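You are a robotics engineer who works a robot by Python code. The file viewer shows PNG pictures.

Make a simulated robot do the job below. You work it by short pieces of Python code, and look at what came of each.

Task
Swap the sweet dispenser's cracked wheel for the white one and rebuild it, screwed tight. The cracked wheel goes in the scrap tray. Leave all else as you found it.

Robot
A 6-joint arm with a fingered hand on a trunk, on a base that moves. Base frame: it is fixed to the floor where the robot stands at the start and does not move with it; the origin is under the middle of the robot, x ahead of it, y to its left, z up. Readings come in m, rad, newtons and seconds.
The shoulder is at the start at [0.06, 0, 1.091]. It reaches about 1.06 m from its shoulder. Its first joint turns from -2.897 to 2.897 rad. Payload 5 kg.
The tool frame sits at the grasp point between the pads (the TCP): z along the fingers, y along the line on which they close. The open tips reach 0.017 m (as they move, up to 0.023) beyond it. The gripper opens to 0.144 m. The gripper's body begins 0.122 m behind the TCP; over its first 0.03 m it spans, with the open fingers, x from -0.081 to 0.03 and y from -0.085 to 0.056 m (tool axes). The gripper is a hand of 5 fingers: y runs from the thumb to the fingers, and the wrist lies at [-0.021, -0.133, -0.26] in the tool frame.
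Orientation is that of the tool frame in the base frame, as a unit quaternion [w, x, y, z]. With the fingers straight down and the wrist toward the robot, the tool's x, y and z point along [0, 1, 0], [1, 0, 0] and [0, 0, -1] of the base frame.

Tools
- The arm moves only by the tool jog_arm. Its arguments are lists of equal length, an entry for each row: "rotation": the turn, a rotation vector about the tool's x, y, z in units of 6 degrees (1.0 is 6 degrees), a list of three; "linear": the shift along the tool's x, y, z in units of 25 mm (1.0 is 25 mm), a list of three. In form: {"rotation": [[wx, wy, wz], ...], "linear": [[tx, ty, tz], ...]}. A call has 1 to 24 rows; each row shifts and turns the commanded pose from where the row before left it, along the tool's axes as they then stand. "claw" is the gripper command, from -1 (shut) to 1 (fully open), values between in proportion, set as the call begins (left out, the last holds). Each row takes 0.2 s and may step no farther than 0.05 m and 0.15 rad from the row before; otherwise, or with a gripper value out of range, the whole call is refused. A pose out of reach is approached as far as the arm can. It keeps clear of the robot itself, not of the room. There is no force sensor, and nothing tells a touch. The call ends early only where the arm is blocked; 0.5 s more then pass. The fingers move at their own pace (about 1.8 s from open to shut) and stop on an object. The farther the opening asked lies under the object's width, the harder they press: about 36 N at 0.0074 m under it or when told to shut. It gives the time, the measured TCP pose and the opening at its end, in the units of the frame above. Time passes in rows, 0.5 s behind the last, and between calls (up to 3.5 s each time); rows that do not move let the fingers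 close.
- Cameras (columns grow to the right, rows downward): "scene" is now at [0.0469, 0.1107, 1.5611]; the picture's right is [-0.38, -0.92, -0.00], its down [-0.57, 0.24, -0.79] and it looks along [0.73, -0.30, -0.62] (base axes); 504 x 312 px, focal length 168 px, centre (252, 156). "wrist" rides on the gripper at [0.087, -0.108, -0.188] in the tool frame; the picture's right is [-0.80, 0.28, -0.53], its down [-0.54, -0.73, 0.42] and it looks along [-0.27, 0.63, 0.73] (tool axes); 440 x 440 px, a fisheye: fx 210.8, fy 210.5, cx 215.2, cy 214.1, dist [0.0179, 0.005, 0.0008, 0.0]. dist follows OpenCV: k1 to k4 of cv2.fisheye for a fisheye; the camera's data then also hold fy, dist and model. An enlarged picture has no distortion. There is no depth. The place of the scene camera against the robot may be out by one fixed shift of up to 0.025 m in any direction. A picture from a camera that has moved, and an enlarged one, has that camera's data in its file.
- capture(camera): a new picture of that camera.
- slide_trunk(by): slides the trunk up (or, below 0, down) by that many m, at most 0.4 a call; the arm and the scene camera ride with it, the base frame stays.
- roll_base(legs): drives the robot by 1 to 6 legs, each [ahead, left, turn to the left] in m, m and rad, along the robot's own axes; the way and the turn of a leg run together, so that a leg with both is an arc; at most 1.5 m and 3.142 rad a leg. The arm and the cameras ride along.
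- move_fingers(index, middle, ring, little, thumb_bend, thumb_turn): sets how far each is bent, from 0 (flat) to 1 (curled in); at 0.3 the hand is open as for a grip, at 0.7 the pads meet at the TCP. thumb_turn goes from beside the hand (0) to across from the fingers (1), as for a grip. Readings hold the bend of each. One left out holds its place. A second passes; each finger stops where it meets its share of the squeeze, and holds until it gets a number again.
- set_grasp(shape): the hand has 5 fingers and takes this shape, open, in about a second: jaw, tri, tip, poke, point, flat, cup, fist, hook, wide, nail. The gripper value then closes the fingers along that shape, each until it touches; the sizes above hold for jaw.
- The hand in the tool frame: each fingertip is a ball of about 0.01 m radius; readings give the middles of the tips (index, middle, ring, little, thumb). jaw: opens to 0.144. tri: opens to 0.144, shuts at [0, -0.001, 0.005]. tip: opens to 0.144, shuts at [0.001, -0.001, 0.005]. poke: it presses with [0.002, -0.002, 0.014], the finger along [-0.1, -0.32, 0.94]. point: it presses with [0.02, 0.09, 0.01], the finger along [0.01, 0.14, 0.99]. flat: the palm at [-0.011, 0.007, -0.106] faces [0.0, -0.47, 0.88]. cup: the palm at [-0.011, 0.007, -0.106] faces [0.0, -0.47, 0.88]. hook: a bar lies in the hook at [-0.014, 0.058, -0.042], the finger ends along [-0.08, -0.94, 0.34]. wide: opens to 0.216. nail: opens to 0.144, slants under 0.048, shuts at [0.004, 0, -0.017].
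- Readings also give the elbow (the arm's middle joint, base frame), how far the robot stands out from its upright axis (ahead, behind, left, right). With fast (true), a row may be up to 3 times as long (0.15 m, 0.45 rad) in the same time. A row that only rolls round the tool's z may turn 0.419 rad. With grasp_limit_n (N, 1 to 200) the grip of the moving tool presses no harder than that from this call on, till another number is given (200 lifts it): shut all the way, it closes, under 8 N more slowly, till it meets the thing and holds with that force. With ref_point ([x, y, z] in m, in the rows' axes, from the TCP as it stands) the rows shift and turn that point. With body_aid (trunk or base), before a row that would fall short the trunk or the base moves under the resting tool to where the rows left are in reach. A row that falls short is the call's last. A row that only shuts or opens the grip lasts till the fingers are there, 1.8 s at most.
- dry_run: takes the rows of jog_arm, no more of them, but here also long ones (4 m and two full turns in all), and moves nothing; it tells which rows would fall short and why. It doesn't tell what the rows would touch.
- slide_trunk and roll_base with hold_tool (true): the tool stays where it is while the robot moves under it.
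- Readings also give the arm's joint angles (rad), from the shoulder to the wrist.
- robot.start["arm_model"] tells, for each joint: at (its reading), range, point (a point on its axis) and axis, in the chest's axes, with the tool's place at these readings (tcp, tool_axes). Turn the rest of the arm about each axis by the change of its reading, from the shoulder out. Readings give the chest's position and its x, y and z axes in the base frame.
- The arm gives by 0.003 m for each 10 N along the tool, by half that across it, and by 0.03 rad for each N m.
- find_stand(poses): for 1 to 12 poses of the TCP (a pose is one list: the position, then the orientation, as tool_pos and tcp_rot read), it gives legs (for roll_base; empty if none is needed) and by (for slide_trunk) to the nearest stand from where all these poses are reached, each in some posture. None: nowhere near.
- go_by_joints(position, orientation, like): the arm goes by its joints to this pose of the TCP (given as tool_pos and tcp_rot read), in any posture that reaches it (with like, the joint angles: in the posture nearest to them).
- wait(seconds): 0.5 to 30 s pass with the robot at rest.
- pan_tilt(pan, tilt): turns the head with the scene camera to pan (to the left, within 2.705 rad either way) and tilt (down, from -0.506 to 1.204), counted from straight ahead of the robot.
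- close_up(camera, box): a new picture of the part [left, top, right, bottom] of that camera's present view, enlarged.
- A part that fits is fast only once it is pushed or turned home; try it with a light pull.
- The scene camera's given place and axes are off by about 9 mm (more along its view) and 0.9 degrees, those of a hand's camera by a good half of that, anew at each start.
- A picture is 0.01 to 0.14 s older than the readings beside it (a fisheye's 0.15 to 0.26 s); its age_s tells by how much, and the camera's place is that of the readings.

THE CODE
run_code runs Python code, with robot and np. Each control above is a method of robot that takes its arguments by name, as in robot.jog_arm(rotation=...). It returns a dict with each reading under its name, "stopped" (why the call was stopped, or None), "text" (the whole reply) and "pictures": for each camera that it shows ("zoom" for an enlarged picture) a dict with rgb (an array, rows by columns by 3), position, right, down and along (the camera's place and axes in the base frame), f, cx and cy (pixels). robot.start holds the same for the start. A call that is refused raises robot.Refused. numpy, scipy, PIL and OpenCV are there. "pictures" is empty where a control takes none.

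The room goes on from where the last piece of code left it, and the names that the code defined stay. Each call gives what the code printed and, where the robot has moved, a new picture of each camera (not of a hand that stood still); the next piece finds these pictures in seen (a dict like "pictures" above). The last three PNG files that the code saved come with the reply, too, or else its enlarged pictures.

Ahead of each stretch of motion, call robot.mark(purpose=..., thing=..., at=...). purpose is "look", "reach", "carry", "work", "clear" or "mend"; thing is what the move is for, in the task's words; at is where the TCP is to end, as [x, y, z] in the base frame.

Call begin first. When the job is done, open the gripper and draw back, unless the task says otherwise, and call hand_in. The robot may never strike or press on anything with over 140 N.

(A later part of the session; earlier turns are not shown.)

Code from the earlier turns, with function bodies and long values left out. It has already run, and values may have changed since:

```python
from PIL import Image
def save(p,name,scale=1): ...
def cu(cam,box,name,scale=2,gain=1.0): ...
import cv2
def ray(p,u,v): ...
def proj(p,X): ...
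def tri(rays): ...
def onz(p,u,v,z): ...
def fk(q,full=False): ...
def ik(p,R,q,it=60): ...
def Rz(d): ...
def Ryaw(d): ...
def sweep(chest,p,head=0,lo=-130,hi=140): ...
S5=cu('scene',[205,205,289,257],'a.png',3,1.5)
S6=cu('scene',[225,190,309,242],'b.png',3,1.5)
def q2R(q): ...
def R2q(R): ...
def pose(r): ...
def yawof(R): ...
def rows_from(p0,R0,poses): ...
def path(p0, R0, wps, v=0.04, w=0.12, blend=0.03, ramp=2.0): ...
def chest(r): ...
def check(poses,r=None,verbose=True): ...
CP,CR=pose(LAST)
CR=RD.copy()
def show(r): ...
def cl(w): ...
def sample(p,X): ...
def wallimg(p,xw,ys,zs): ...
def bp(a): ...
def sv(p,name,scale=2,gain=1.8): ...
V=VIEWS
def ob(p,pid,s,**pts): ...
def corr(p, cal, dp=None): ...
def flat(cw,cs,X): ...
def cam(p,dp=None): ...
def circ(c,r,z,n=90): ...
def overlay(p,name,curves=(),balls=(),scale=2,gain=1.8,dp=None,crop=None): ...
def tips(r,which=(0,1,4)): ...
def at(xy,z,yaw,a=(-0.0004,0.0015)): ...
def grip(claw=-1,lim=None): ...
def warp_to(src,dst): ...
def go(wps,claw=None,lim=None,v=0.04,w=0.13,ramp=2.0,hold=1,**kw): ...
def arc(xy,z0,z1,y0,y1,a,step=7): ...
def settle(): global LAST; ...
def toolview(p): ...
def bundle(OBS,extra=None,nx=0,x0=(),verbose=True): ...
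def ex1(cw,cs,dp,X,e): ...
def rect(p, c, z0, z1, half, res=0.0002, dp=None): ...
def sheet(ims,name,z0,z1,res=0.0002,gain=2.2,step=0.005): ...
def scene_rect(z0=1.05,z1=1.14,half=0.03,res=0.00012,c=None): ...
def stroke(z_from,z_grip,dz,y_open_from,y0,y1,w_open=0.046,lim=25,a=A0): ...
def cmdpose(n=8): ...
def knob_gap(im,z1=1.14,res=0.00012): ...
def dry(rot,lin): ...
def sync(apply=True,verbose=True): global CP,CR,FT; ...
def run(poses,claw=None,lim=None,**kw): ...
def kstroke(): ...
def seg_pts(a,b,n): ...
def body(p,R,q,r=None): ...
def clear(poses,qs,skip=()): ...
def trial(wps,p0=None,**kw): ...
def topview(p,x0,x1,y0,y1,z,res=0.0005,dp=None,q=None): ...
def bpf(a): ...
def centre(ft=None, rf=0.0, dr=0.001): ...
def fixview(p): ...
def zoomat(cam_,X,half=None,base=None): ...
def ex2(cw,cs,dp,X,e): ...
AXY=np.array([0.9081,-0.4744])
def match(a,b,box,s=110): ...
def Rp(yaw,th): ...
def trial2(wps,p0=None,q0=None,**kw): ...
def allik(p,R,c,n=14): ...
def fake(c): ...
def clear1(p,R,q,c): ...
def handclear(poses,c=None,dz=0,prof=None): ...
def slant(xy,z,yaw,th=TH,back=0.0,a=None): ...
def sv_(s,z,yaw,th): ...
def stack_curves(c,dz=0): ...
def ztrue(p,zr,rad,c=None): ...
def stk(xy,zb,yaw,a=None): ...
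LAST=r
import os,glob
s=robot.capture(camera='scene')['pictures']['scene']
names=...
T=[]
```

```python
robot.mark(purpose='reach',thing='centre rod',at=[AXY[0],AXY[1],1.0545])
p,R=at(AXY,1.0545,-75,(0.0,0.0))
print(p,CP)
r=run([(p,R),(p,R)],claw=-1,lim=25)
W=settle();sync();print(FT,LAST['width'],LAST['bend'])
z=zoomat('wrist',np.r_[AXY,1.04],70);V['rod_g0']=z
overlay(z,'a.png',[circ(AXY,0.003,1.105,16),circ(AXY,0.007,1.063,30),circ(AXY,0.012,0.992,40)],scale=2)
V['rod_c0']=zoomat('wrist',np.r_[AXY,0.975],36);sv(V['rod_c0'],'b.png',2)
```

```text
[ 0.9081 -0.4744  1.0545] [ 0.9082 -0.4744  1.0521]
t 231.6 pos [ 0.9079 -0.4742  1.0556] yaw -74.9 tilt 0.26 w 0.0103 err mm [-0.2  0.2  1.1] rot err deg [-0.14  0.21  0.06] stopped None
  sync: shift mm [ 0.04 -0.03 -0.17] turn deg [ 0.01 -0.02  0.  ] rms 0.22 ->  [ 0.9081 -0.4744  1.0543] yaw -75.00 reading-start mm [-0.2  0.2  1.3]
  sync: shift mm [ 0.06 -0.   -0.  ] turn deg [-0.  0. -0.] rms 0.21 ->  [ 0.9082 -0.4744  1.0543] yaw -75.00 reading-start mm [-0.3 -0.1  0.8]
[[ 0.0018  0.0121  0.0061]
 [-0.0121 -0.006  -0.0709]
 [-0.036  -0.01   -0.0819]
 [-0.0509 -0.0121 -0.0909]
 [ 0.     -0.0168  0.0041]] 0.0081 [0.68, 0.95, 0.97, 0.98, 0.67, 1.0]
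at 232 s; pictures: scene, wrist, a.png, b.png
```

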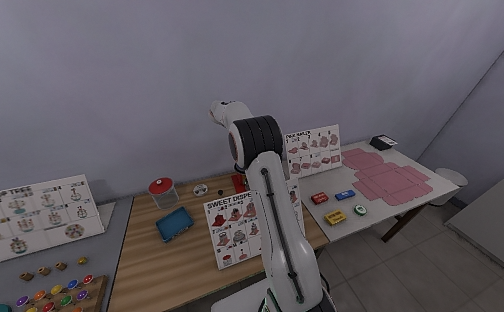

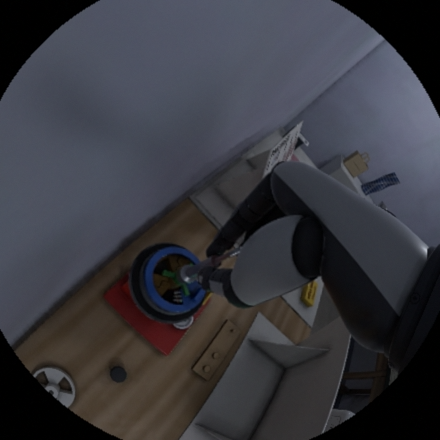

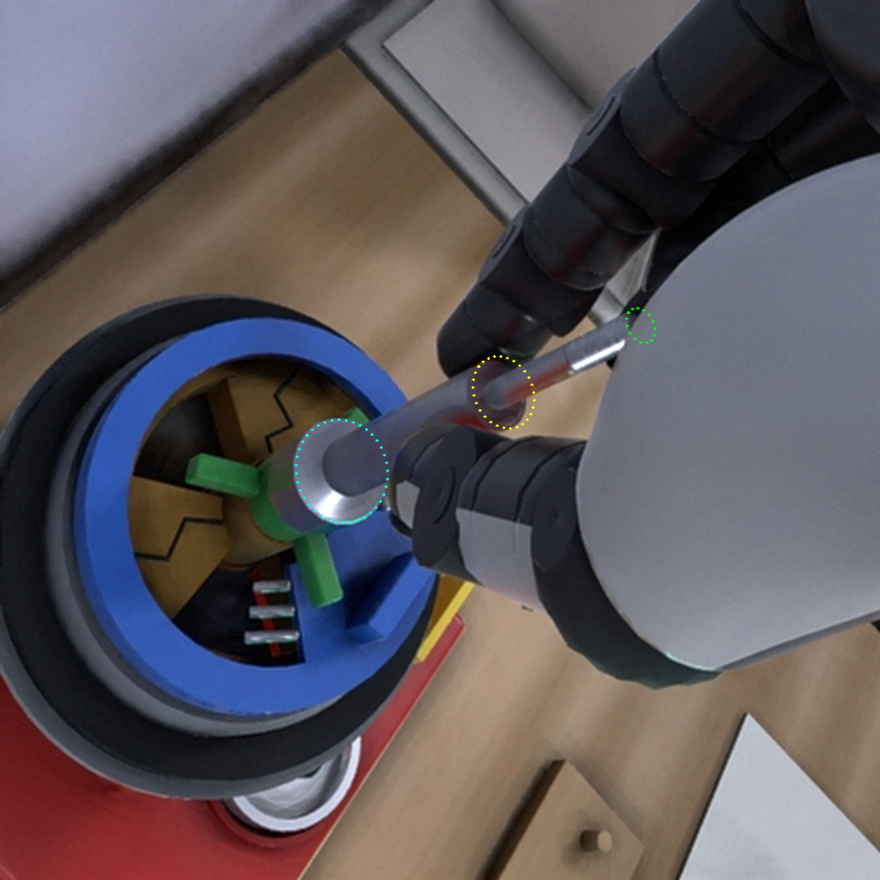

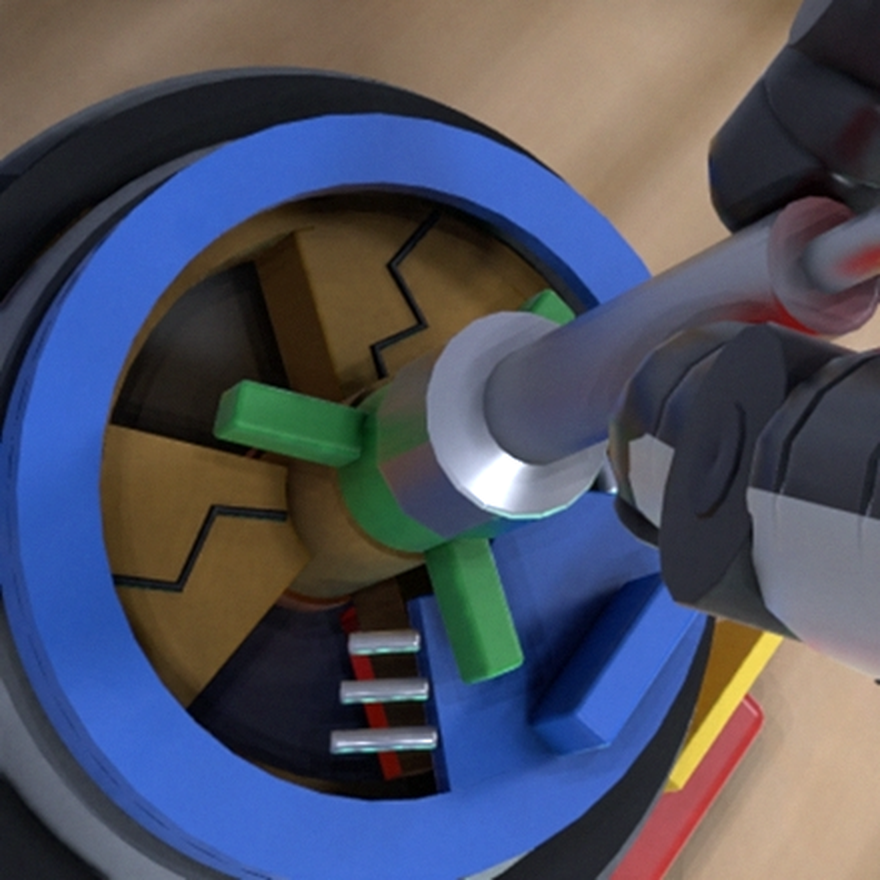

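```python
AR=(0.0008,-0.0014)
AXR=(CP+CR@np.array([AR[0],AR[1],0]))[:2];print(AXR)
ZR0=CP[2]
robot.mark(purpose='work',thing='centre rod',at=[AXR[0],AXR[1],ZR0+0.001])
r=go(arc(AXR,ZR0,ZR0+0.001,-75,45,AR),claw=-1,lim=35,w=0.145)
W=settle();sync();print(FT[[0,4]],LAST['width'])
V['rod_c1']=zoomat('wrist',np.r_[AXY,0.975],36);sv(V['rod_c1'],'a.png',2)
p,im=scene_rect(0.93,1.12,0.04,0.0002);V['rod_s1']=p;sheet([im],'b.png',0.93,1.12,0.0002)
```

```text
[ 0.9086 -0.4729]
rows 17 max dq 0.33 err 0.0000 min|j6| 0.56 end q [ 0.3645  0.7358  0.      1.1233  0.3128  1.2833 -1.7705]
t 236.0 pos [ 0.9083 -0.4657  1.0561] yaw 45.1 tilt 1.06 w 0.004 err mm [-1.9  6.8  0.8] rot err deg [0.94 0.48 0.08] stopped None
  sync: shift mm [-0.07  0.05  0.5 ] turn deg [-0.03  0.02  0.02] rms 0.25 ->  [ 0.9101 -0.4724  1.0558] yaw 45.02 reading-start mm [-1.8  6.7  0.3]
  sync: shift mm [0.01 0.04 0.  ] turn deg [ 0.   -0.   -0.01] rms 0.23 ->  [ 0.9101 -0.4724  1.0558] yaw 45.01 reading-start mm [-1.7  6.6  0.8]
[[ 0.0029  0.003   0.0041]
 [ 0.0088 -0.008   0.0021]] 0.0022
at 236 s; pictures: scene, wrist, a.png, b.png
```

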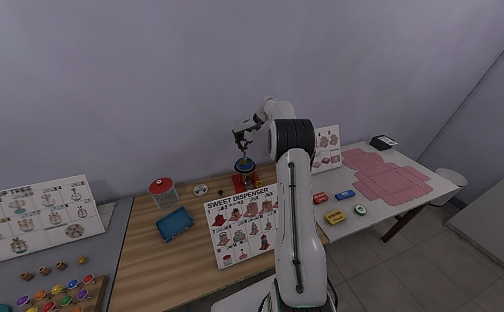

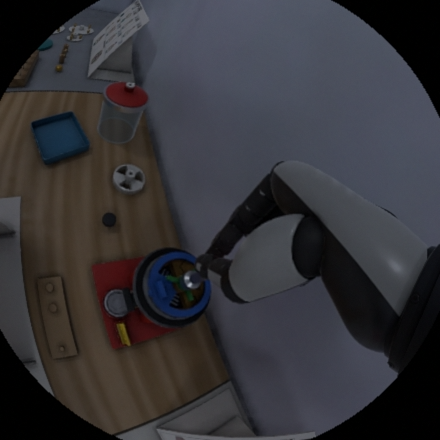

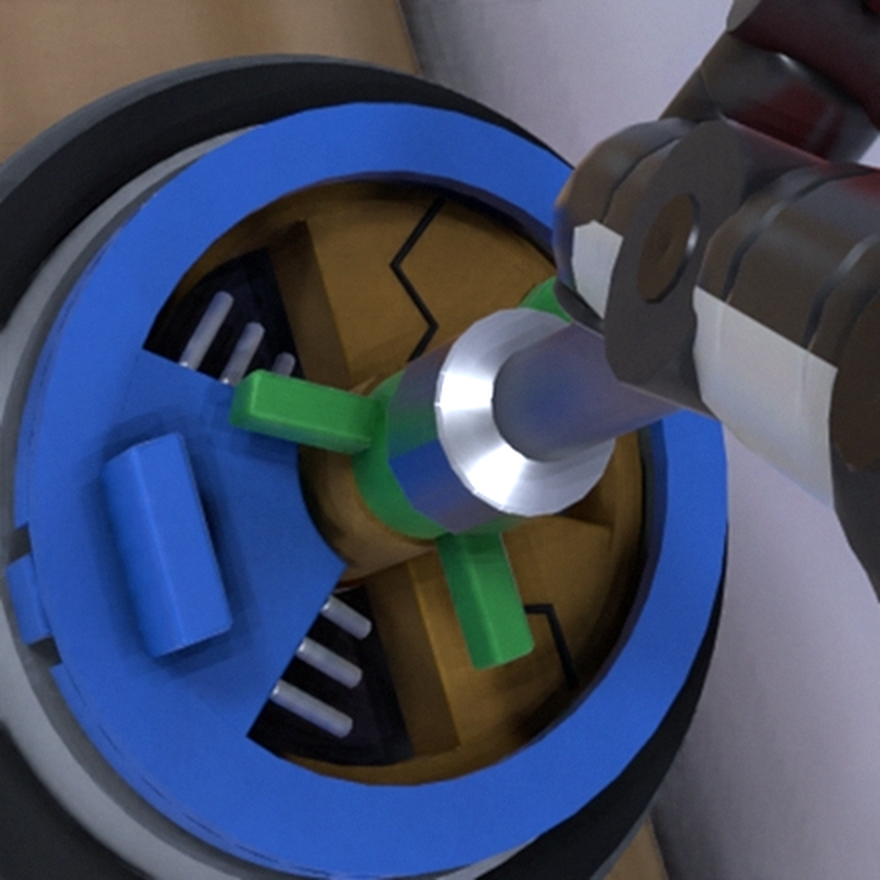

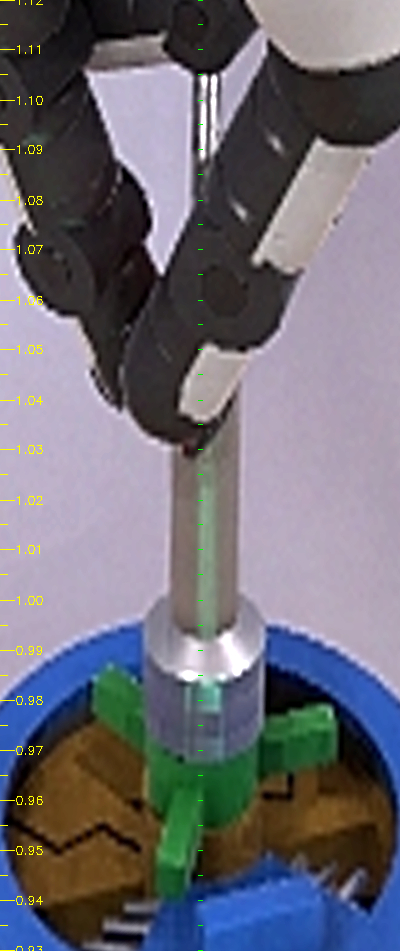

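```python
robot.mark(purpose='mend',thing='centre rod',at=[AXY[0],AXY[1],1.056])
grip(cl(0.05))
go([at(AXY,1.056,45,(0.008,0))],v=0.02,hold=0)
LAST=robot.set_grasp(shape='tri');sync();print(FT,LAST['width'])
W=settle()
V['rod_c2']=zoomat('wrist',np.r_[AXY,0.975],36);overlay(V['rod_c2'],'a.png',[circ(AXY,0.012,0.992,40),circ(AXY,0.05,0.955,120)],scale=2)
p,im=scene_rect(0.93,1.12,0.04,0.0002);V['rod_s2']=p
ims=[im]
for k in ['v_scene','w_scene','r_scene']:
    ims.append(rect(V[k],AXY,0.93,1.12,0.04,0.0002))
sheet(ims,'b.png',0.93,1.12,0.0002)
```

```text
t 237.7 pos [ 0.9104 -0.4717  1.0565] yaw 45.1 tilt 0.00 w 0.0513 err mm [0.3 0.7 0.7] rot err deg [ 0.03 -0.02  0.06] stopped None
  sync: shift mm [ 0.08 -0.13 -0.04] turn deg [-0.   -0.    0.01] rms 0.26 ->  [ 0.9102 -0.4725  1.0558] yaw 45.03 reading-start mm [0.2 0.8 0.7]
rows 2 max dq 0.02 err 0.0000 min|j6| 1.29 end q [ 0.3712  0.7574  0.      1.087   0.3019  1.3022 -1.7725]
t 238.5 pos [ 0.9131 -0.4824  1.0556] yaw 45.1 tilt 0.00 w 0.0512 err mm [-0.7 -2.3 -0.4] rot err deg [-0.   -0.    0.08] stopped None
  sync: shift mm [-0.02  0.28  0.08] turn deg [ 0.01 -0.06  0.01] rms 0.21 ->  [ 0.9137 -0.4798  1.0561] yaw 45.01 reading-start mm [-0.6 -2.6 -0.5]
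  sync: shift mm [-0.    0.04 -0.03] turn deg [0. 0. 0.] rms 0.25 ->  [ 0.9137 -0.4797  1.056 ] yaw 45.01 reading-start mm [-0.8 -2.4 -0.6]
[[ 0.012   0.0809  0.0041]
 [-0.0119  0.0821  0.0059]
 [-0.0361 -0.0099 -0.0791]
 [-0.051  -0.012  -0.0881]
 [-0.0001 -0.0826  0.0028]] 0.1344
at 244 s; pictures: scene, wrist, a.png, b.png
```

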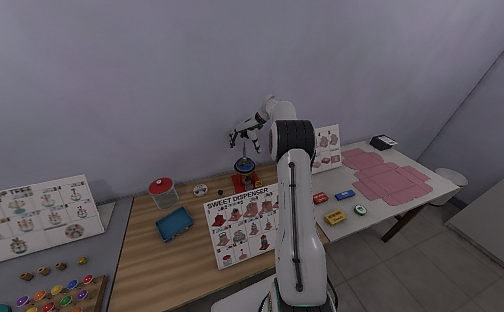

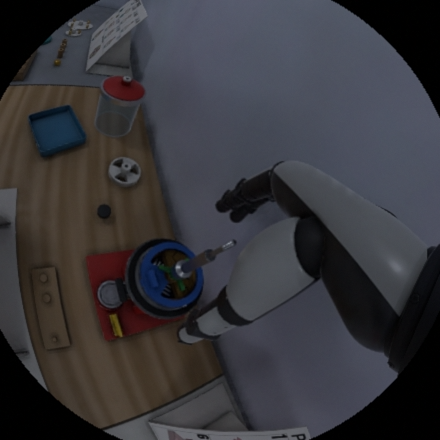

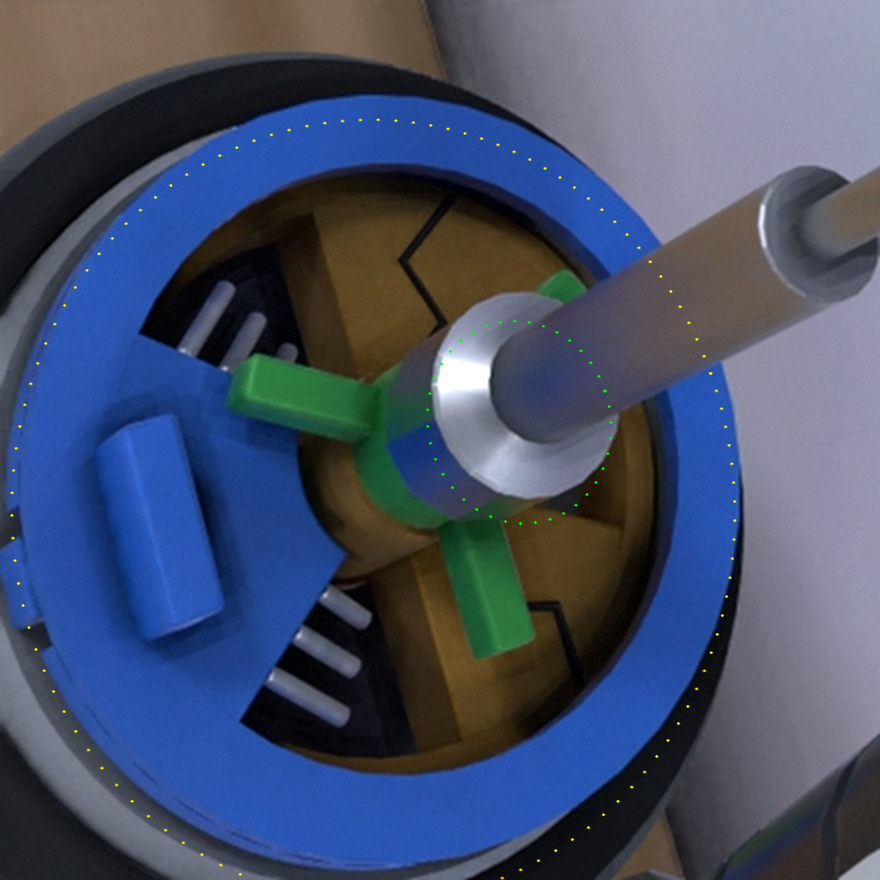

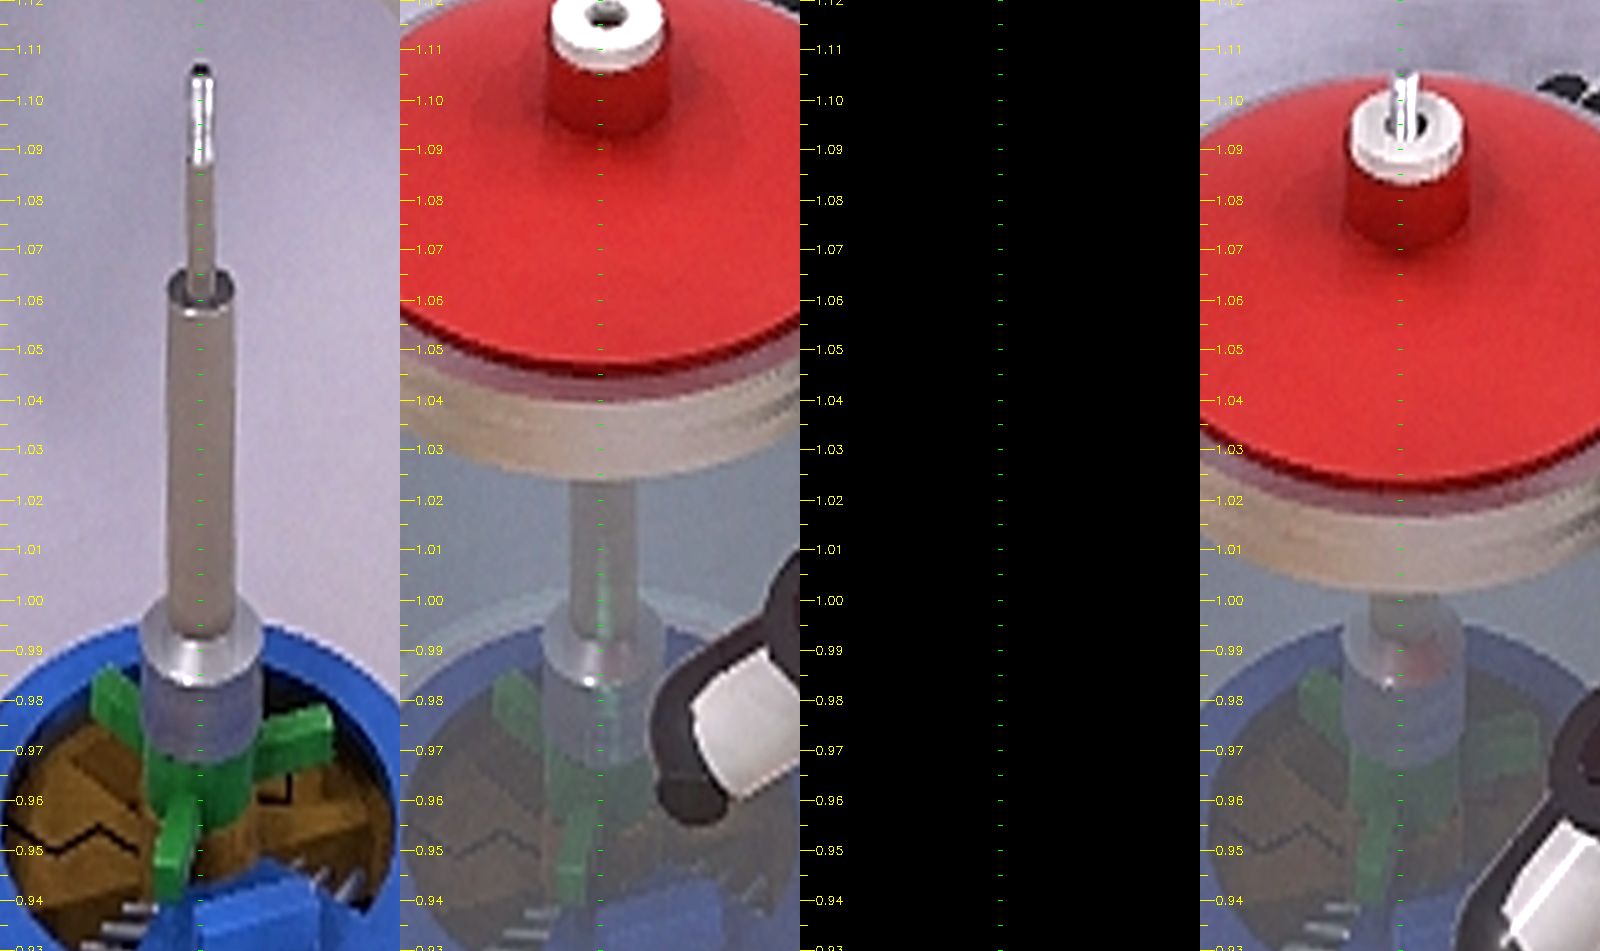

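```python
robot.mark(purpose='reach',thing='centre rod',at=[AXY[0],AXY[1],1.053])
AR=(0.0,0.0)
r=go(arc(AXY,1.056,1.053,45,-75,AR),claw=cl(0.04),w=0.145,hold=0)
print(FT[[0,1,4]])
r=grip(-1,25)
W=settle();sync();print(FT[[0,1,4]],LAST['width'],centre())
z=zoomat('wrist',np.r_[AXY,1.04],70);V['rod_g3']=z
overlay(z,'a.png',[circ(AXY,0.003,1.105,16),circ(AXY,0.007,1.063,30),circ(AXY,0.012,0.992,40)],scale=2)
V['rod_c3']=zoomat('wrist',np.r_[AXY,0.975],36);sv(V['rod_c3'],'b.png',2)
```

```text
rows 16 max dq 0.34 err 0.0000 min|j6| 0.55 end q [ 0.0113  0.6658  0.      1.2453 -1.0699  1.3399  1.1911]
t 247.9 pos [ 0.9084 -0.4737  1.0533] yaw -75.2 tilt 0.23 w 0.0396 err mm [0.3 0.7 0.3] rot err deg [ 0.23  0.03 -0.18] stopped None
  sync: shift mm [-0.06 -0.17  0.08] turn deg [-0.    0.04 -0.02] rms 0.22 ->  [ 0.908  -0.4746  1.0531] yaw -75.02 reading-start mm [0.4 0.9 0.2]
[[ 0.012   0.0299  0.0049]
 [-0.012   0.0299  0.0049]
 [-0.0002 -0.0312  0.0039]]
t 249.8 pos [ 0.9081 -0.4737  1.0529] yaw -75.1 tilt 0.36 w 0.0048 err mm [ 0.1  0.9 -0.2] rot err deg [ 0.33  0.12 -0.04] stopped None
  sync: shift mm [ 0.09 -0.03 -0.  ] turn deg [ 0. -0.  0.] rms 0.21 ->  [ 0.9081 -0.4746  1.0531] yaw -75.02 reading-start mm [-0.   0.9 -0.2]
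  sync: shift mm [-0.15 -0.02 -0.  ] turn deg [ 0.   -0.    0.01] rms 0.25 ->  [ 0.908  -0.4746  1.0531] yaw -75.02 reading-start mm [ 0.1  0.7 -1. ]
[[ 0.0121  0.0081  0.0049]
 [-0.013   0.0059  0.0039]
 [ 0.     -0.015   0.0039]] 0.0042 [0.0001 0.0003 0.0143]
at 250 s; pictures: scene, wrist, a.png, b.png
```

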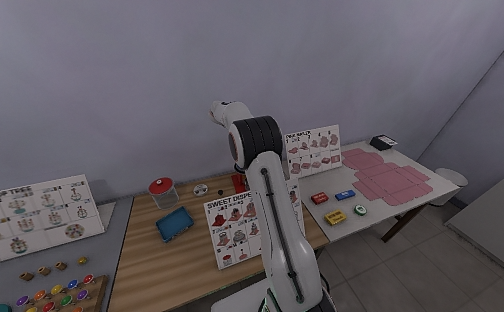

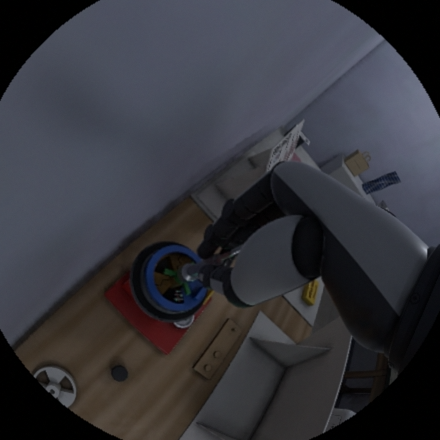

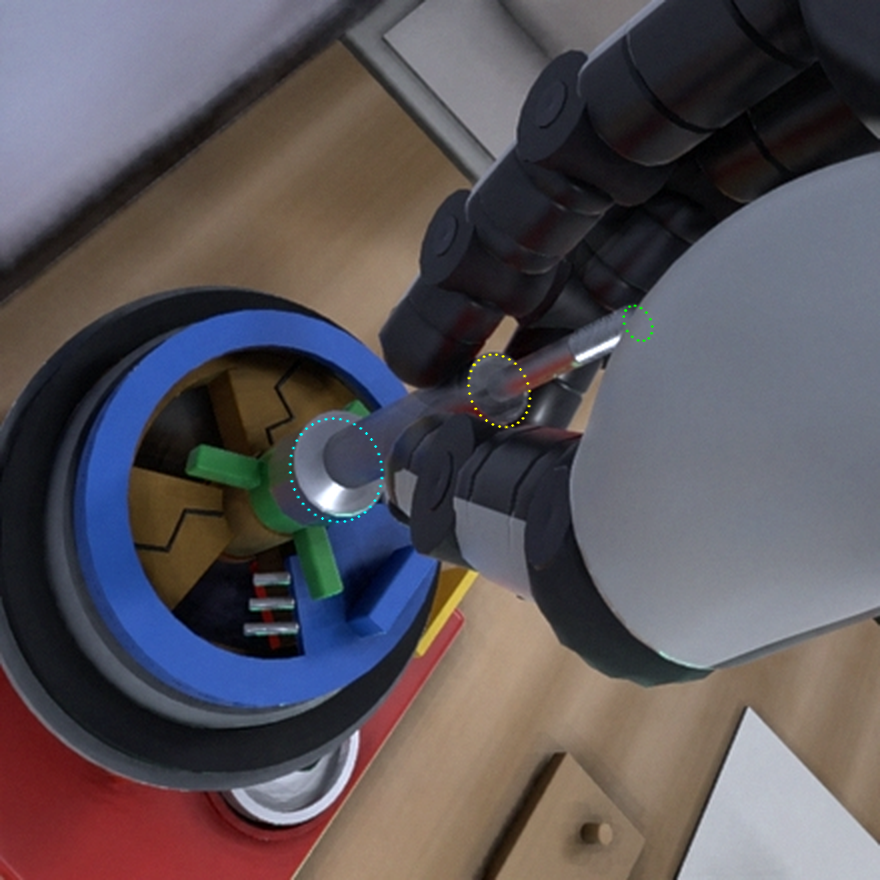

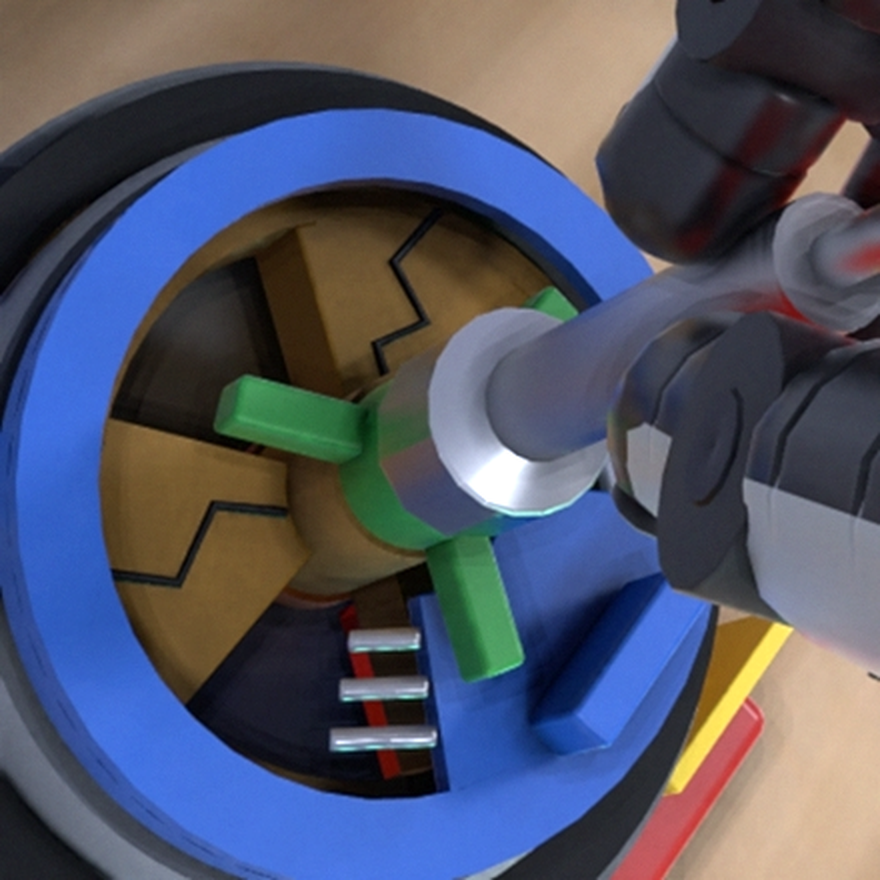

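```python
robot.mark(purpose='work',thing='centre rod',at=[AXY[0],AXY[1],1.0535])
r=go(arc(AXY,1.053,1.0533,-75,-40,AR),w=0.145,hold=0)
print(FT[[0,1,4]],LAST['width'],centre())
W=settle()
V['rod_c4']=zoomat('wrist',np.r_[AXY,0.975],36)
def crop(p,X,h=90,gain=2.0,sc=4):
    u,v=proj(cam(p),X)[0];im=np.asarray(p['rgb']).astype(np.float32)
    c=cv2.getRectSubPix(im,(2*h,2*h),(float(u),float(v)))
    return np.array(Image.fromarray(np.clip(c*gain,0,255).astype(np.uint8)).resize((2*h*sc,2*h*sc),Image.LANCZOS))
Image.fromarray(np.hstack([crop(V[k],np.r_[AXY,0.985],70,2.0,4) for k in['rod_c0','rod_c3','rod_c4']])).save('a.png')
```

```text
rows 6 max dq 0.13 err 0.0000 min|j6| 0.76 end q [ 0.1067  0.5009  0.      1.5065 -0.7768  0.7634  0.7711]
t 251.9 pos [ 0.9059 -0.4719  1.0521] yaw -40.4 tilt 0.26 w 0.0019 err mm [-2.2  2.5 -1.2] rot err deg [ 0.01  0.26 -0.35] stopped None
  sync: shift mm [ 0.2   0.07 -0.08] turn deg [ 0.02 -0.01 -0.02] rms 0.26 ->  [ 0.9083 -0.4743  1.0532] yaw -40.02 reading-start mm [-2.4  2.4 -1.1]
[[ 0.0131  0.008   0.0051]
 [-0.0139 -0.001   0.0021]
 [ 0.0039 -0.0118  0.0031]] 0.0019 [-0.0002  0.0029  0.0143]
at 252 s; pictures: scene, wrist, a.png
```

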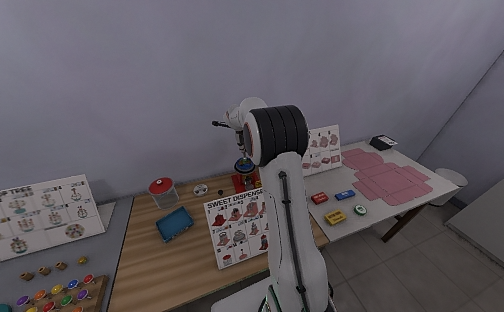

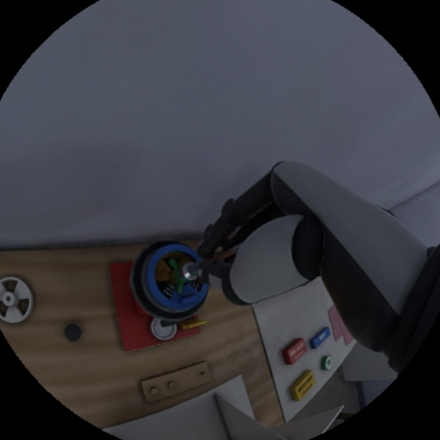

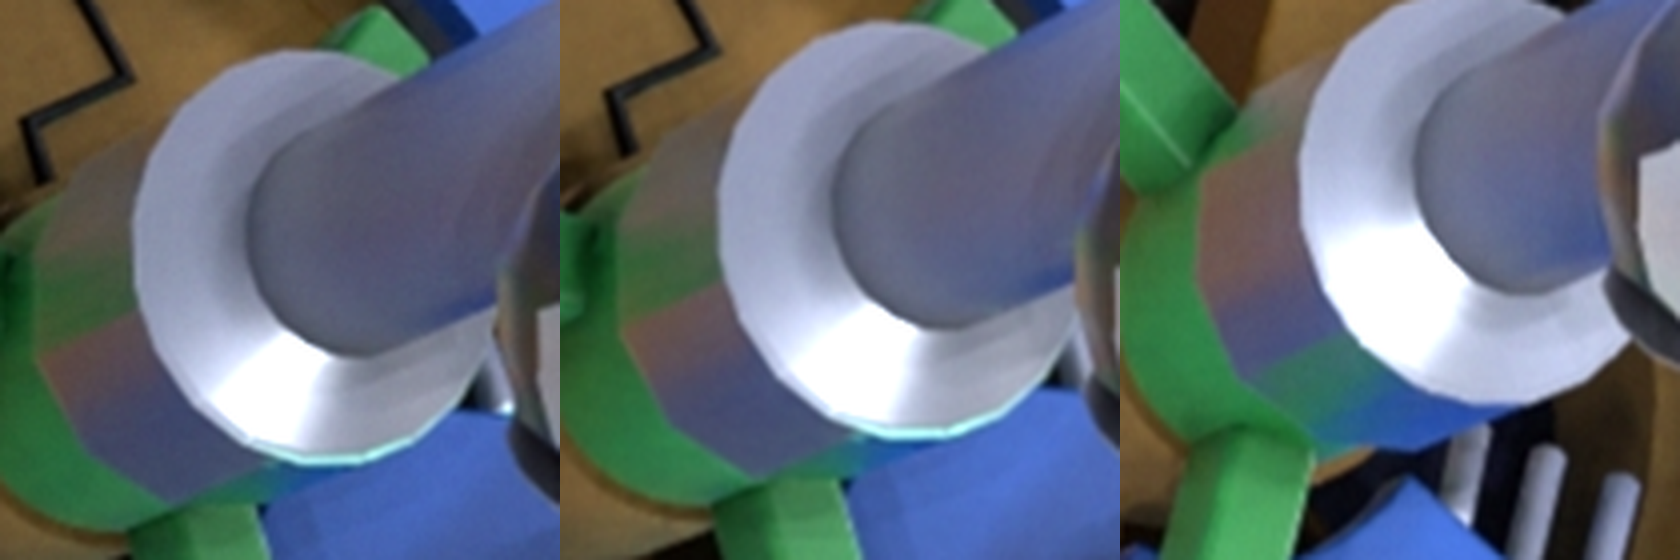

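```python
print(robot.start['arm_model'])
ARS=np.array([0,0,0.003])
for th in (35,45,52,58,66):
    print('theta',th)
    pp,qs,msg=trial2([slant(AXY,1.036,-40,th,a=ARS)]);print(' to start',msg,np.round(qs[-1],2))
    q0=qs[-1];p0=pp[-1]
    for y1 in (40,-130):
        ys=np.arange(-40,y1+np.sign(y1)*1,np.sign(y1)*10.)
        ps=[slant(AXY,1.036,y,th,a=ARS) for y in ys]
        r=dict(LAST);r['joint angles']=q0
        fine=[slant(AXY,1.036,y,th,a=ARS) for y in np.arange(-40,y1+np.sign(y1)*1,np.sign(y1)*2.)]
        mx,me,m6,qs=check(fine,r,verbose=False)
        for i in range(0,len(fine),10):
            print('  yaw',-40+np.sign(y1)*2*i,np.round(qs[i],2),clear([fine[i]],[qs[i]],skip=('rod',)))
        print('  mx %.2f me %.4f'%(mx,me))
```

```text
{'at': [1.5591, -0.05725, 0.0, 1.42524, -0.085, 2.13925, -2.17817], 'range': [[-2.86234, 2.86234], [-1.46608, 2.05949], [0.0, 0.0], [0.03491, 2.56563], [-2.86234, 2.86234], [-2.86234, 2.86234], [-3.00197, 3.00197]], 'point': [[0.0602, 0.0005, -0.1714], [0.0603, 0.0006, 0.0002], [0.0602, 0.0067, 0.1062], [0.0606, -0.0181, 0.3556], [0.062, -0.1387, 0.4205], [0.0652, -0.412, 0.4768], [0.1073, -0.412, 0.4209]], 'axis': [[-0.0002, -0.0005, -1.0], [0.9999, 0.0117, -0.0002], [0.0, 0.0, 0.0], [0.9999, 0.0117, -0.0002], [0.0115, -0.9793, 0.2019], [0.8687, -0.4946, 0.0288], [0.6018, -0.0008, -0.7986]], 'slides': [False, False, False, False, False, False, False], 'tcp': [0.1985, -0.3909, 0.2166], 'tool_axes': [[0.0004, 1.0, -0.0007], [1.0, -0.0004, 0.0], [0.0, -0.0007, -1.0]]}
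theta 35
 to start rows 7 dq 0.64 err 0.0000 j6 0.24 [ 0.34  0.43  0.    1.82  1.25  0.27 -0.72]
  yaw -40 [ 0.34  0.43  0.    1.82  1.25  0.27 -0.72] {'card': 0.145, 'wall': 0.111, 'disp': 0.091, 'stack': 0.42}
  yaw -20 [ 0.44  0.55  0.    1.62  0.99  0.69 -0.95] {'card': 0.164, 'wall': 0.089, 'disp': 0.091, 'stack': 0.443}
  yaw 0 [ 0.48  0.74  0.    1.32  0.71  1.11 -1.14] {'card': 0.191, 'wall': 0.053, 'disp': 0.091, 'stack': 0.462}
  yaw 20 [ 0.49  1.    0.    0.87  0.43  1.57 -1.35] {'card': 0.194, 'wall': 0.021, 'disp': 0.091, 'stack': 0.467}
  yaw 40 [ 0.45  1.42  0.    0.1   0.07  2.21 -1.6 ] {'card': 0.077, 'wall': -0.003, 'disp': 0.091, 'stack': 0.454}
  mx 0.34 me 0.0283
  yaw -40 [ 0.34  0.43  0.    1.82  1.25  0.27 -0.72] {'card': 0.145, 'wall': 0.111, 'disp': 0.091, 'stack': 0.42}
  yaw -60 [ 0.2   0.37  0.    1.9  -1.48  0.17  2.38] {'card': 0.14, 'wall': 0.13, 'disp': 0.091, 'stack': 0.395}
  yaw -80 [ 0.06  0.41  0.    1.85 -1.45  0.6   2.46] {'card': 0.148, 'wall': 0.143, 'disp': 0.091, 'stack': 0.371}
  yaw -100 [-0.05  0.52  0.    1.68 -1.38  1.03  2.45] {'card': 0.164, 'wall': 0.107, 'disp': 0.091, 'stack': 0.344}
  yaw -120 [-0.11  0.69  0.    1.4  -1.35  1.45  2.41] {'card': 0.174, 'wall': 0.067, 'disp': 0.091, 'stack': 0.305}
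  mx 1.57 me 0.0000
theta 45
 to start rows 8 dq 0.64 err 0.0000 j6 0.24 [ 0.4   0.46  0.    1.87  1.72  0.45 -1.21]
  yaw -40 [ 0.4   0.46  0.    1.87  1.72  0.45 -1.21] {'card': 0.111, 'wall': 0.121, 'disp': 0.075, 'stack': 0.427}
  yaw -20 [ 0.5   0.61  0.    1.62  1.15  0.84 -1.12] {'card': 0.134, 'wall': 0.092, 'disp': 0.075, 'stack': 0.452}
  yaw 0 [ 0.53  0.82  0.    1.25  0.77  1.26 -1.19] {'card': 0.167, 'wall': 0.053, 'disp': 0.075, 'stack': 0.471}
  yaw 20 [ 0.51  1.15  0.    0.66  0.43  1.78 -1.32] {'card': 0.151, 'wall': 0.019, 'disp': 0.075, 'stack': 0.478}
  yaw 40 [ 0.47  1.49  0.    0.03  0.06  2.37 -1.58] {'card': 0.049, 'wall': -0.007, 'disp': 0.075, 'stack': 0.462}
  mx 0.36 me 0.0523
  yaw -40 [ 0.4   0.46  0.    1.87  1.72  0.45 -1.21] {'card': 0.111, 'wall': 0.121, 'disp': 0.075, 'stack': 0.427}
  yaw -60 [ 0.26  0.38  0.    2.    2.86  0.24 -2.28] {'card': 0.1, 'wall': 0.144, 'disp': 0.075, 'stack': 0.399}
  yaw -80 [ 0.09  0.35  0.    2.19  2.86  0.61 -2.9 ] {'card': 0.046, 'wall': 0.159, 'disp': 0.075, 'stack': 0.368}
  yaw -100 [-0.16  0.31  0.    2.42  2.86  1.   -2.89] {'card': -0.008, 'wall': 0.142, 'disp': 0.075, 'stack': 0.328}
  yaw -120 [-0.68  0.08  0.    2.57  2.86  1.61 -2.77] {'card': 0.14, 'wall': 0.099, 'disp': 0.075, 'stack': 0.279}
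  mx 0.41 me 1.0316
theta 52
 to start rows 9 dq 0.63 err 0.0000 j6 0.24 [ 0.44  0.49  0.    1.9   1.84  0.61 -1.36]
  yaw -40 [ 0.44  0.49  0.    1.9   1.84  0.61 -1.36] {'card': 0.083, 'wall': 0.127, 'disp': 0.065, 'stack': 0.431}
  yaw -20 [ 0.53  0.66  0.    1.62  1.23  0.96 -1.2 ] {'card': 0.111, 'wall': 0.092, 'disp': 0.065, 'stack': 0.457}
  yaw 0 [ 0.55  0.89  0.    1.21  0.81  1.37 -1.22] {'card': 0.149, 'wall': 0.053, 'disp': 0.065, 'stack': 0.476}
  yaw 20 [ 0.53  1.3   0.    0.45  0.42  1.93 -1.28] {'card': 0.105, 'wall': 0.018, 'disp': 0.065, 'stack': 0.484}
  yaw 40 [ 0.48  1.34  0.    0.39  0.14  2.29 -1.61] {'card': 0.092, 'wall': -0.008, 'disp': 0.065, 'stack': 0.465}
  mx 0.14 me 0.0678
  yaw -40 [ 0.44  0.49  0.    1.9   1.84  0.61 -1.36] {'card': 0.083, 'wall': 0.127, 'disp': 0.065, 'stack': 0.431}
  yaw -60 [ 0.28  0.4   0.    2.05  2.86  0.42 -2.04] {'card': 0.075, 'wall': 0.152, 'disp': 0.065, 'stack': 0.402}
  yaw -80 [ 0.1   0.37  0.    2.21  2.86  0.69 -2.65] {'card': 0.032, 'wall': 0.168, 'disp': 0.065, 'stack': 0.372}
  yaw -100 [-0.15  0.34  0.    2.41  2.86  1.07 -2.73] {'card': -0.017, 'wall': 0.15, 'disp': 0.065, 'stack': 0.324}
  yaw -120 [-0.54  0.23  0.    2.57  2.86  1.48 -2.65] {'card': 0.07, 'wall': 0.12, 'disp': 0.065, 'stack': 0.26}
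  mx 0.24 me 0.9866
theta 58
 to start rows 10 dq 0.63 err 0.0000 j6 0.24 [ 0.46  0.53  0.    1.91  1.89  0.75 -1.45]
  yaw -40 [ 0.46  0.53  0.    1.91  1.89  0.75 -1.45] {'card': 0.058, 'wall': 0.132, 'disp': 0.055, 'stack': 0.434}
  yaw -20 [ 0.55  0.7   0.    1.61  1.28  1.06 -1.26] {'card': 0.093, 'wall': 0.092, 'disp': 0.055, 'stack': 0.46}
  yaw 0 [ 0.57  0.94  0.    1.17  0.84  1.45 -1.23] {'card': 0.133, 'wall': 0.053, 'disp': 0.055, 'stack': 0.479}
  yaw 20 [ 0.54  1.57  0.    0.03  0.39  2.13 -1.17] {'card': 0.024, 'wall': 0.018, 'disp': 0.055, 'stack': 0.488}
  yaw 40 [ 0.49  1.55  0.    0.03  0.07  2.54 -1.58] {'card': 0.026, 'wall': -0.008, 'disp': 0.055, 'stack': 0.464}
  mx 0.38 me 0.0801
  yaw -40 [ 0.46  0.53  0.    1.91  1.89  0.75 -1.45] {'card': 0.058, 'wall': 0.132, 'disp': 0.055, 'stack': 0.434}
  yaw -60 [ 0.3   0.43  0.    2.08  2.8   0.59 -1.96] {'card': 0.049, 'wall': 0.158, 'disp': 0.055, 'stack': 0.403}
  yaw -80 [ 0.11  0.4   0.    2.22  2.86  0.79 -2.48] {'card': 0.018, 'wall': 0.173, 'disp': 0.055, 'stack': 0.371}
  yaw -100 [-0.14  0.39  0.    2.4   2.86  1.15 -2.62] {'card': -0.027, 'wall': 0.155, 'disp': 0.055, 'stack': 0.316}
  yaw -120 [-0.49  0.3   0.    2.57  2.86  1.48 -2.56] {'card': 0.05, 'wall': 0.129, 'disp': 0.055, 'stack': 0.243}
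  mx 0.15 me 0.9192
theta 66
 to start rows 11 dq 0.62 err 0.0000 j6 0.24 [ 0.49  0.59  0.    1.92  1.92  0.93 -1.53]
  yaw -40 [ 0.49  0.59  0.    1.92  1.92  0.93 -1.53] {'card': 0.025, 'wall': 0.131, 'disp': 0.042, 'stack': 0.436}
  yaw -20 [ 0.58  0.77  0.    1.59  1.33  1.19 -1.32] {'card': 0.069, 'wall': 0.092, 'disp': 0.042, 'stack': 0.463}
  yaw 0 [ 0.59  1.02  0.    1.12  0.88  1.57 -1.24] {'card': 0.112, 'wall': 0.053, 'disp': 0.042, 'stack': 0.483}
  yaw 20 [ 0.55  1.44  0.    0.32  0.48  2.11 -1.24] {'card': 0.055, 'wall': 0.018, 'disp': 0.042, 'stack': 0.487}
  yaw 40 [ 0.49  1.44  0.    0.32  0.12  2.52 -1.61] {'card': 0.054, 'wall': -0.008, 'disp': 0.042, 'stack': 0.461}
  mx 0.22 me 0.0953
  yaw -40 [ 0.49  0.59  0.    1.92  1.92  0.93 -1.53] {'card': 0.025, 'wall': 0.131, 'disp': 0.042, 'stack': 0.436}
  yaw -60 [ 0.32  0.49  0.    2.11  2.69  0.82 -1.92] {'card': 0.014, 'wall': 0.165, 'disp': 0.042, 'stack': 0.404}
  yaw -80 [ 0.11  0.46  0.    2.22  2.86  0.96 -2.33] {'card': -0.005, 'wall': 0.179, 'disp': 0.042, 'stack': 0.368}
  yaw -100 [-0.15  0.46  0.    2.37  2.86  1.28 -2.49] {'card': -0.038, 'wall': 0.161, 'disp': 0.042, 'stack': 0.305}
  yaw -120 [-0.46  0.38  0.    2.57  2.86  1.53 -2.45] {'card': 0.034, 'wall': 0.134, 'disp': 0.042, 'stack': 0.223}
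  mx 0.08 me 0.8120
at 252 s; pictures: none, as the robot has not moved
```

```python
for th in (52,55,58,62):
    pp,qs,msg=trial2([slant(AXY,1.045,-25,28,a=ARS),slant(AXY,1.04,-35,th,a=ARS)]);print(th,' to start',msg,np.round(qs[-1],2))
    r=dict(LAST);r['joint angles']=qs[-1]
    for ys in (np.arange(-36,-66,-2.),np.arange(-34,24,2.)):
        fine=[slant(AXY,1.04,y,th,a=ARS) for y in ys]
        mx,me,m6,q2=check(fine,r,verbose=False)
        for i in range(len(ys)-7,len(ys)):
            c=clear([fine[i]],[q2[i]],skip=('rod','stack'))
            print('  yaw',ys[i],np.round(q2[i],2),c)
```

```text
52  to start rows 10 dq 0.41 err 0.0000 j6 0.43 [ 0.47  0.52  0.    1.84  1.64  0.68 -1.28]
  yaw -52.0 [ 0.35  0.42  0.    2.    2.42  0.45 -1.67] {'card': 0.081, 'wall': 0.143, 'disp': 0.068}
  yaw -54.0 [ 0.33  0.41  0.    2.02  2.54  0.43 -1.75] {'card': 0.08, 'wall': 0.145, 'disp': 0.068}
  yaw -56.0 [ 0.32  0.4   0.    2.03  2.67  0.42 -1.84] {'card': 0.079, 'wall': 0.148, 'disp': 0.068}
  yaw -58.0 [ 0.3   0.39  0.    2.04  2.8   0.41 -1.93] {'card': 0.079, 'wall': 0.15, 'disp': 0.068}
  yaw -60.0 [ 0.28  0.39  0.    2.05  2.86  0.41 -2.03] {'card': 0.078, 'wall': 0.152, 'disp': 0.068}
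  yaw -62.0 [ 0.26  0.38  0.    2.06  2.86  0.41 -2.13] {'card': 0.076, 'wall': 0.154, 'disp': 0.068}
  yaw -64.0 [ 0.25  0.38  0.    2.07  2.86  0.43 -2.22] {'card': 0.074, 'wall': 0.156, 'disp': 0.068}
  yaw 10.0 [ 0.55  1.04  0.    0.93  0.62  1.61 -1.25] {'card': 0.155, 'wall': 0.034, 'disp': 0.068}
  yaw 12.0 [ 0.54  1.07  0.    0.86  0.59  1.66 -1.26] {'card': 0.153, 'wall': 0.031, 'disp': 0.068}
  yaw 14.0 [ 0.54  1.12  0.    0.78  0.55  1.72 -1.27] {'card': 0.149, 'wall': 0.027, 'disp': 0.068}
  yaw 16.0 [ 0.54  1.16  0.    0.7   0.51  1.78 -1.27] {'card': 0.141, 'wall': 0.024, 'disp': 0.068}
  yaw 18.0 [ 0.54  1.22  0.    0.59  0.47  1.85 -1.28] {'card': 0.129, 'wall': 0.021, 'disp': 0.068}
  yaw 20.0 [ 0.53  1.29  0.    0.45  0.42  1.93 -1.28] {'card': 0.107, 'wall': 0.018, 'disp': 0.068}
  yaw 22.0 [ 0.53  1.55  0.    0.03  0.32  2.13 -1.21] {'card': 0.032, 'wall': 0.015, 'disp': 0.068}
55  to start rows 10 dq 0.43 err 0.0000 j6 0.43 [ 0.48  0.54  0.    1.84  1.68  0.75 -1.33]
  yaw -52.0 [ 0.36  0.43  0.    2.02  2.41  0.53 -1.69] {'card': 0.068, 'wall': 0.146, 'disp': 0.063}
  yaw -54.0 [ 0.35  0.42  0.    2.03  2.52  0.52 -1.75] {'card': 0.067, 'wall': 0.148, 'disp': 0.063}
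  yaw -56.0 [ 0.33  0.42  0.    2.04  2.63  0.5  -1.83] {'card': 0.067, 'wall': 0.151, 'disp': 0.063}
  yaw -58.0 [ 0.31  0.41  0.    2.06  2.74  0.5  -1.9 ] {'card': 0.067, 'wall': 0.153, 'disp': 0.063}
  yaw -60.0 [ 0.29  0.4   0.    2.06  2.86  0.49 -1.98] {'card': 0.066, 'wall': 0.155, 'disp': 0.063}
  yaw -62.0 [ 0.27  0.4   0.    2.07  2.86  0.49 -2.06] {'card': 0.066, 'wall': 0.158, 'disp': 0.063}
  yaw -64.0 [ 0.25  0.39  0.    2.09  2.86  0.5  -2.14] {'card': 0.064, 'wall': 0.16, 'disp': 0.063}
  yaw 10.0 [ 0.55  1.07  0.    0.89  0.63  1.66 -1.25] {'card': 0.146, 'wall': 0.034, 'disp': 0.063}
  yaw 12.0 [ 0.55  1.11  0.    0.82  0.6   1.71 -1.25] {'card': 0.143, 'wall': 0.031, 'disp': 0.063}
  yaw 14.0 [ 0.55  1.16  0.    0.74  0.56  1.77 -1.26] {'card': 0.138, 'wall': 0.027, 'disp': 0.063}
  yaw 16.0 [ 0.55  1.21  0.    0.64  0.51  1.83 -1.26] {'card': 0.127, 'wall': 0.024, 'disp': 0.063}
  yaw 18.0 [ 0.54  1.28  0.    0.51  0.47  1.91 -1.26] {'card': 0.111, 'wall': 0.021, 'disp': 0.063}
  yaw 20.0 [ 0.54  1.41  0.    0.27  0.41  2.02 -1.24] {'card': 0.073, 'wall': 0.018, 'disp': 0.063}
  yaw 22.0 [ 0.53  1.4   0.    0.28  0.38  2.06 -1.27] {'card': 0.074, 'wall': 0.015, 'disp': 0.063}
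58  to start rows 11 dq 0.40 err 0.0000 j6 0.43 [ 0.49  0.56  0.    1.85  1.7   0.81 -1.37]
  yaw -52.0 [ 0.37  0.45  0.    2.03  2.4   0.61 -1.7 ] {'card': 0.055, 'wall': 0.149, 'disp': 0.058}
  yaw -54.0 [ 0.36  0.44  0.    2.04  2.5   0.6  -1.76] {'card': 0.054, 'wall': 0.151, 'disp': 0.058}
  yaw -56.0 [ 0.34  0.43  0.    2.06  2.6   0.59 -1.82] {'card': 0.054, 'wall': 0.154, 'disp': 0.058}
  yaw -58.0 [ 0.32  0.43  0.    2.07  2.7   0.58 -1.88] {'card': 0.053, 'wall': 0.156, 'disp': 0.058}
  yaw -60.0 [ 0.3   0.42  0.    2.08  2.8   0.58 -1.95] {'card': 0.053, 'wall': 0.158, 'disp': 0.058}
  yaw -62.0 [ 0.28  0.41  0.    2.09  2.86  0.58 -2.02] {'card': 0.053, 'wall': 0.161, 'disp': 0.058}
  yaw -64.0 [ 0.26  0.41  0.    2.1   2.86  0.58 -2.09] {'card': 0.052, 'wall': 0.163, 'disp': 0.058}
  yaw 10.0 [ 0.56  1.11  0.    0.86  0.64  1.7  -1.24] {'card': 0.136, 'wall': 0.034, 'disp': 0.058}
  yaw 12.0 [ 0.56  1.15  0.    0.78  0.6   1.76 -1.25] {'card': 0.132, 'wall': 0.031, 'disp': 0.058}
  yaw 14.0 [ 0.55  1.2   0.    0.69  0.56  1.82 -1.25] {'card': 0.125, 'wall': 0.027, 'disp': 0.058}
  yaw 16.0 [ 0.55  1.26  0.    0.58  0.52  1.88 -1.25] {'card': 0.111, 'wall': 0.024, 'disp': 0.058}
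  yaw 18.0 [ 0.55  1.35  0.    0.41  0.47  1.97 -1.24] {'card': 0.089, 'wall': 0.021, 'disp': 0.058}
  yaw 20.0 [ 0.54  1.57  0.    0.03  0.39  2.13 -1.17] {'card': 0.026, 'wall': 0.018, 'disp': 0.058}
  yaw 22.0 [ 0.54  1.55  0.    0.03  0.37  2.16 -1.21] {'card': 0.031, 'wall': 0.015, 'disp': 0.058}
62  to start rows 11 dq 0.43 err 0.0000 j6 0.43 [ 0.51  0.59  0.    1.85  1.73  0.9  -1.42]
  yaw -52.0 [ 0.39  0.48  0.    2.04  2.38  0.72 -1.72] {'card': 0.037, 'wall': 0.152, 'disp': 0.052}
  yaw -54.0 [ 0.37  0.47  0.    2.06  2.47  0.71 -1.77] {'card': 0.036, 'wall': 0.155, 'disp': 0.052}
  yaw -56.0 [ 0.35  0.46  0.    2.07  2.56  0.7  -1.82] {'card': 0.036, 'wall': 0.157, 'disp': 0.052}
  yaw -58.0 [ 0.33  0.45  0.    2.09  2.65  0.7  -1.87] {'card': 0.035, 'wall': 0.16, 'disp': 0.052}
  yaw -60.0 [ 0.31  0.45  0.    2.1   2.74  0.69 -1.92] {'card': 0.035, 'wall': 0.162, 'disp': 0.052}
  yaw -62.0 [ 0.29  0.44  0.    2.11  2.84  0.69 -1.98] {'card': 0.035, 'wall': 0.164, 'disp': 0.052}
  yaw -64.0 [ 0.27  0.44  0.    2.11  2.86  0.69 -2.04] {'card': 0.035, 'wall': 0.167, 'disp': 0.052}
  yaw 10.0 [ 0.57  1.15  0.    0.81  0.66  1.76 -1.24] {'card': 0.122, 'wall': 0.034, 'disp': 0.052}
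  yaw 12.0 [ 0.57  1.2   0.    0.72  0.62  1.81 -1.23] {'card': 0.118, 'wall': 0.031, 'disp': 0.052}
  yaw 14.0 [ 0.56  1.26  0.    0.62  0.58  1.88 -1.23] {'card': 0.106, 'wall': 0.027, 'disp': 0.052}
  yaw 16.0 [ 0.56  1.33  0.    0.48  0.53  1.95 -1.22] {'card': 0.089, 'wall': 0.024, 'disp': 0.052}
  yaw 18.0 [ 0.55  1.57  0.    0.03  0.45  2.11 -1.13] {'card': 0.025, 'wall': 0.021, 'disp': 0.052}
  yaw 20.0 [ 0.55  1.57  0.    0.03  0.42  2.16 -1.16] {'card': 0.024, 'wall': 0.018, 'disp': 0.052}
  yaw 22.0 [ 0.54  1.57  0.    0.03  0.39  2.2  -1.2 ] {'card': 0.024, 'wall': 0.015, 'disp': 0.052}
at 252 s; pictures: none, as the robot has not moved
```

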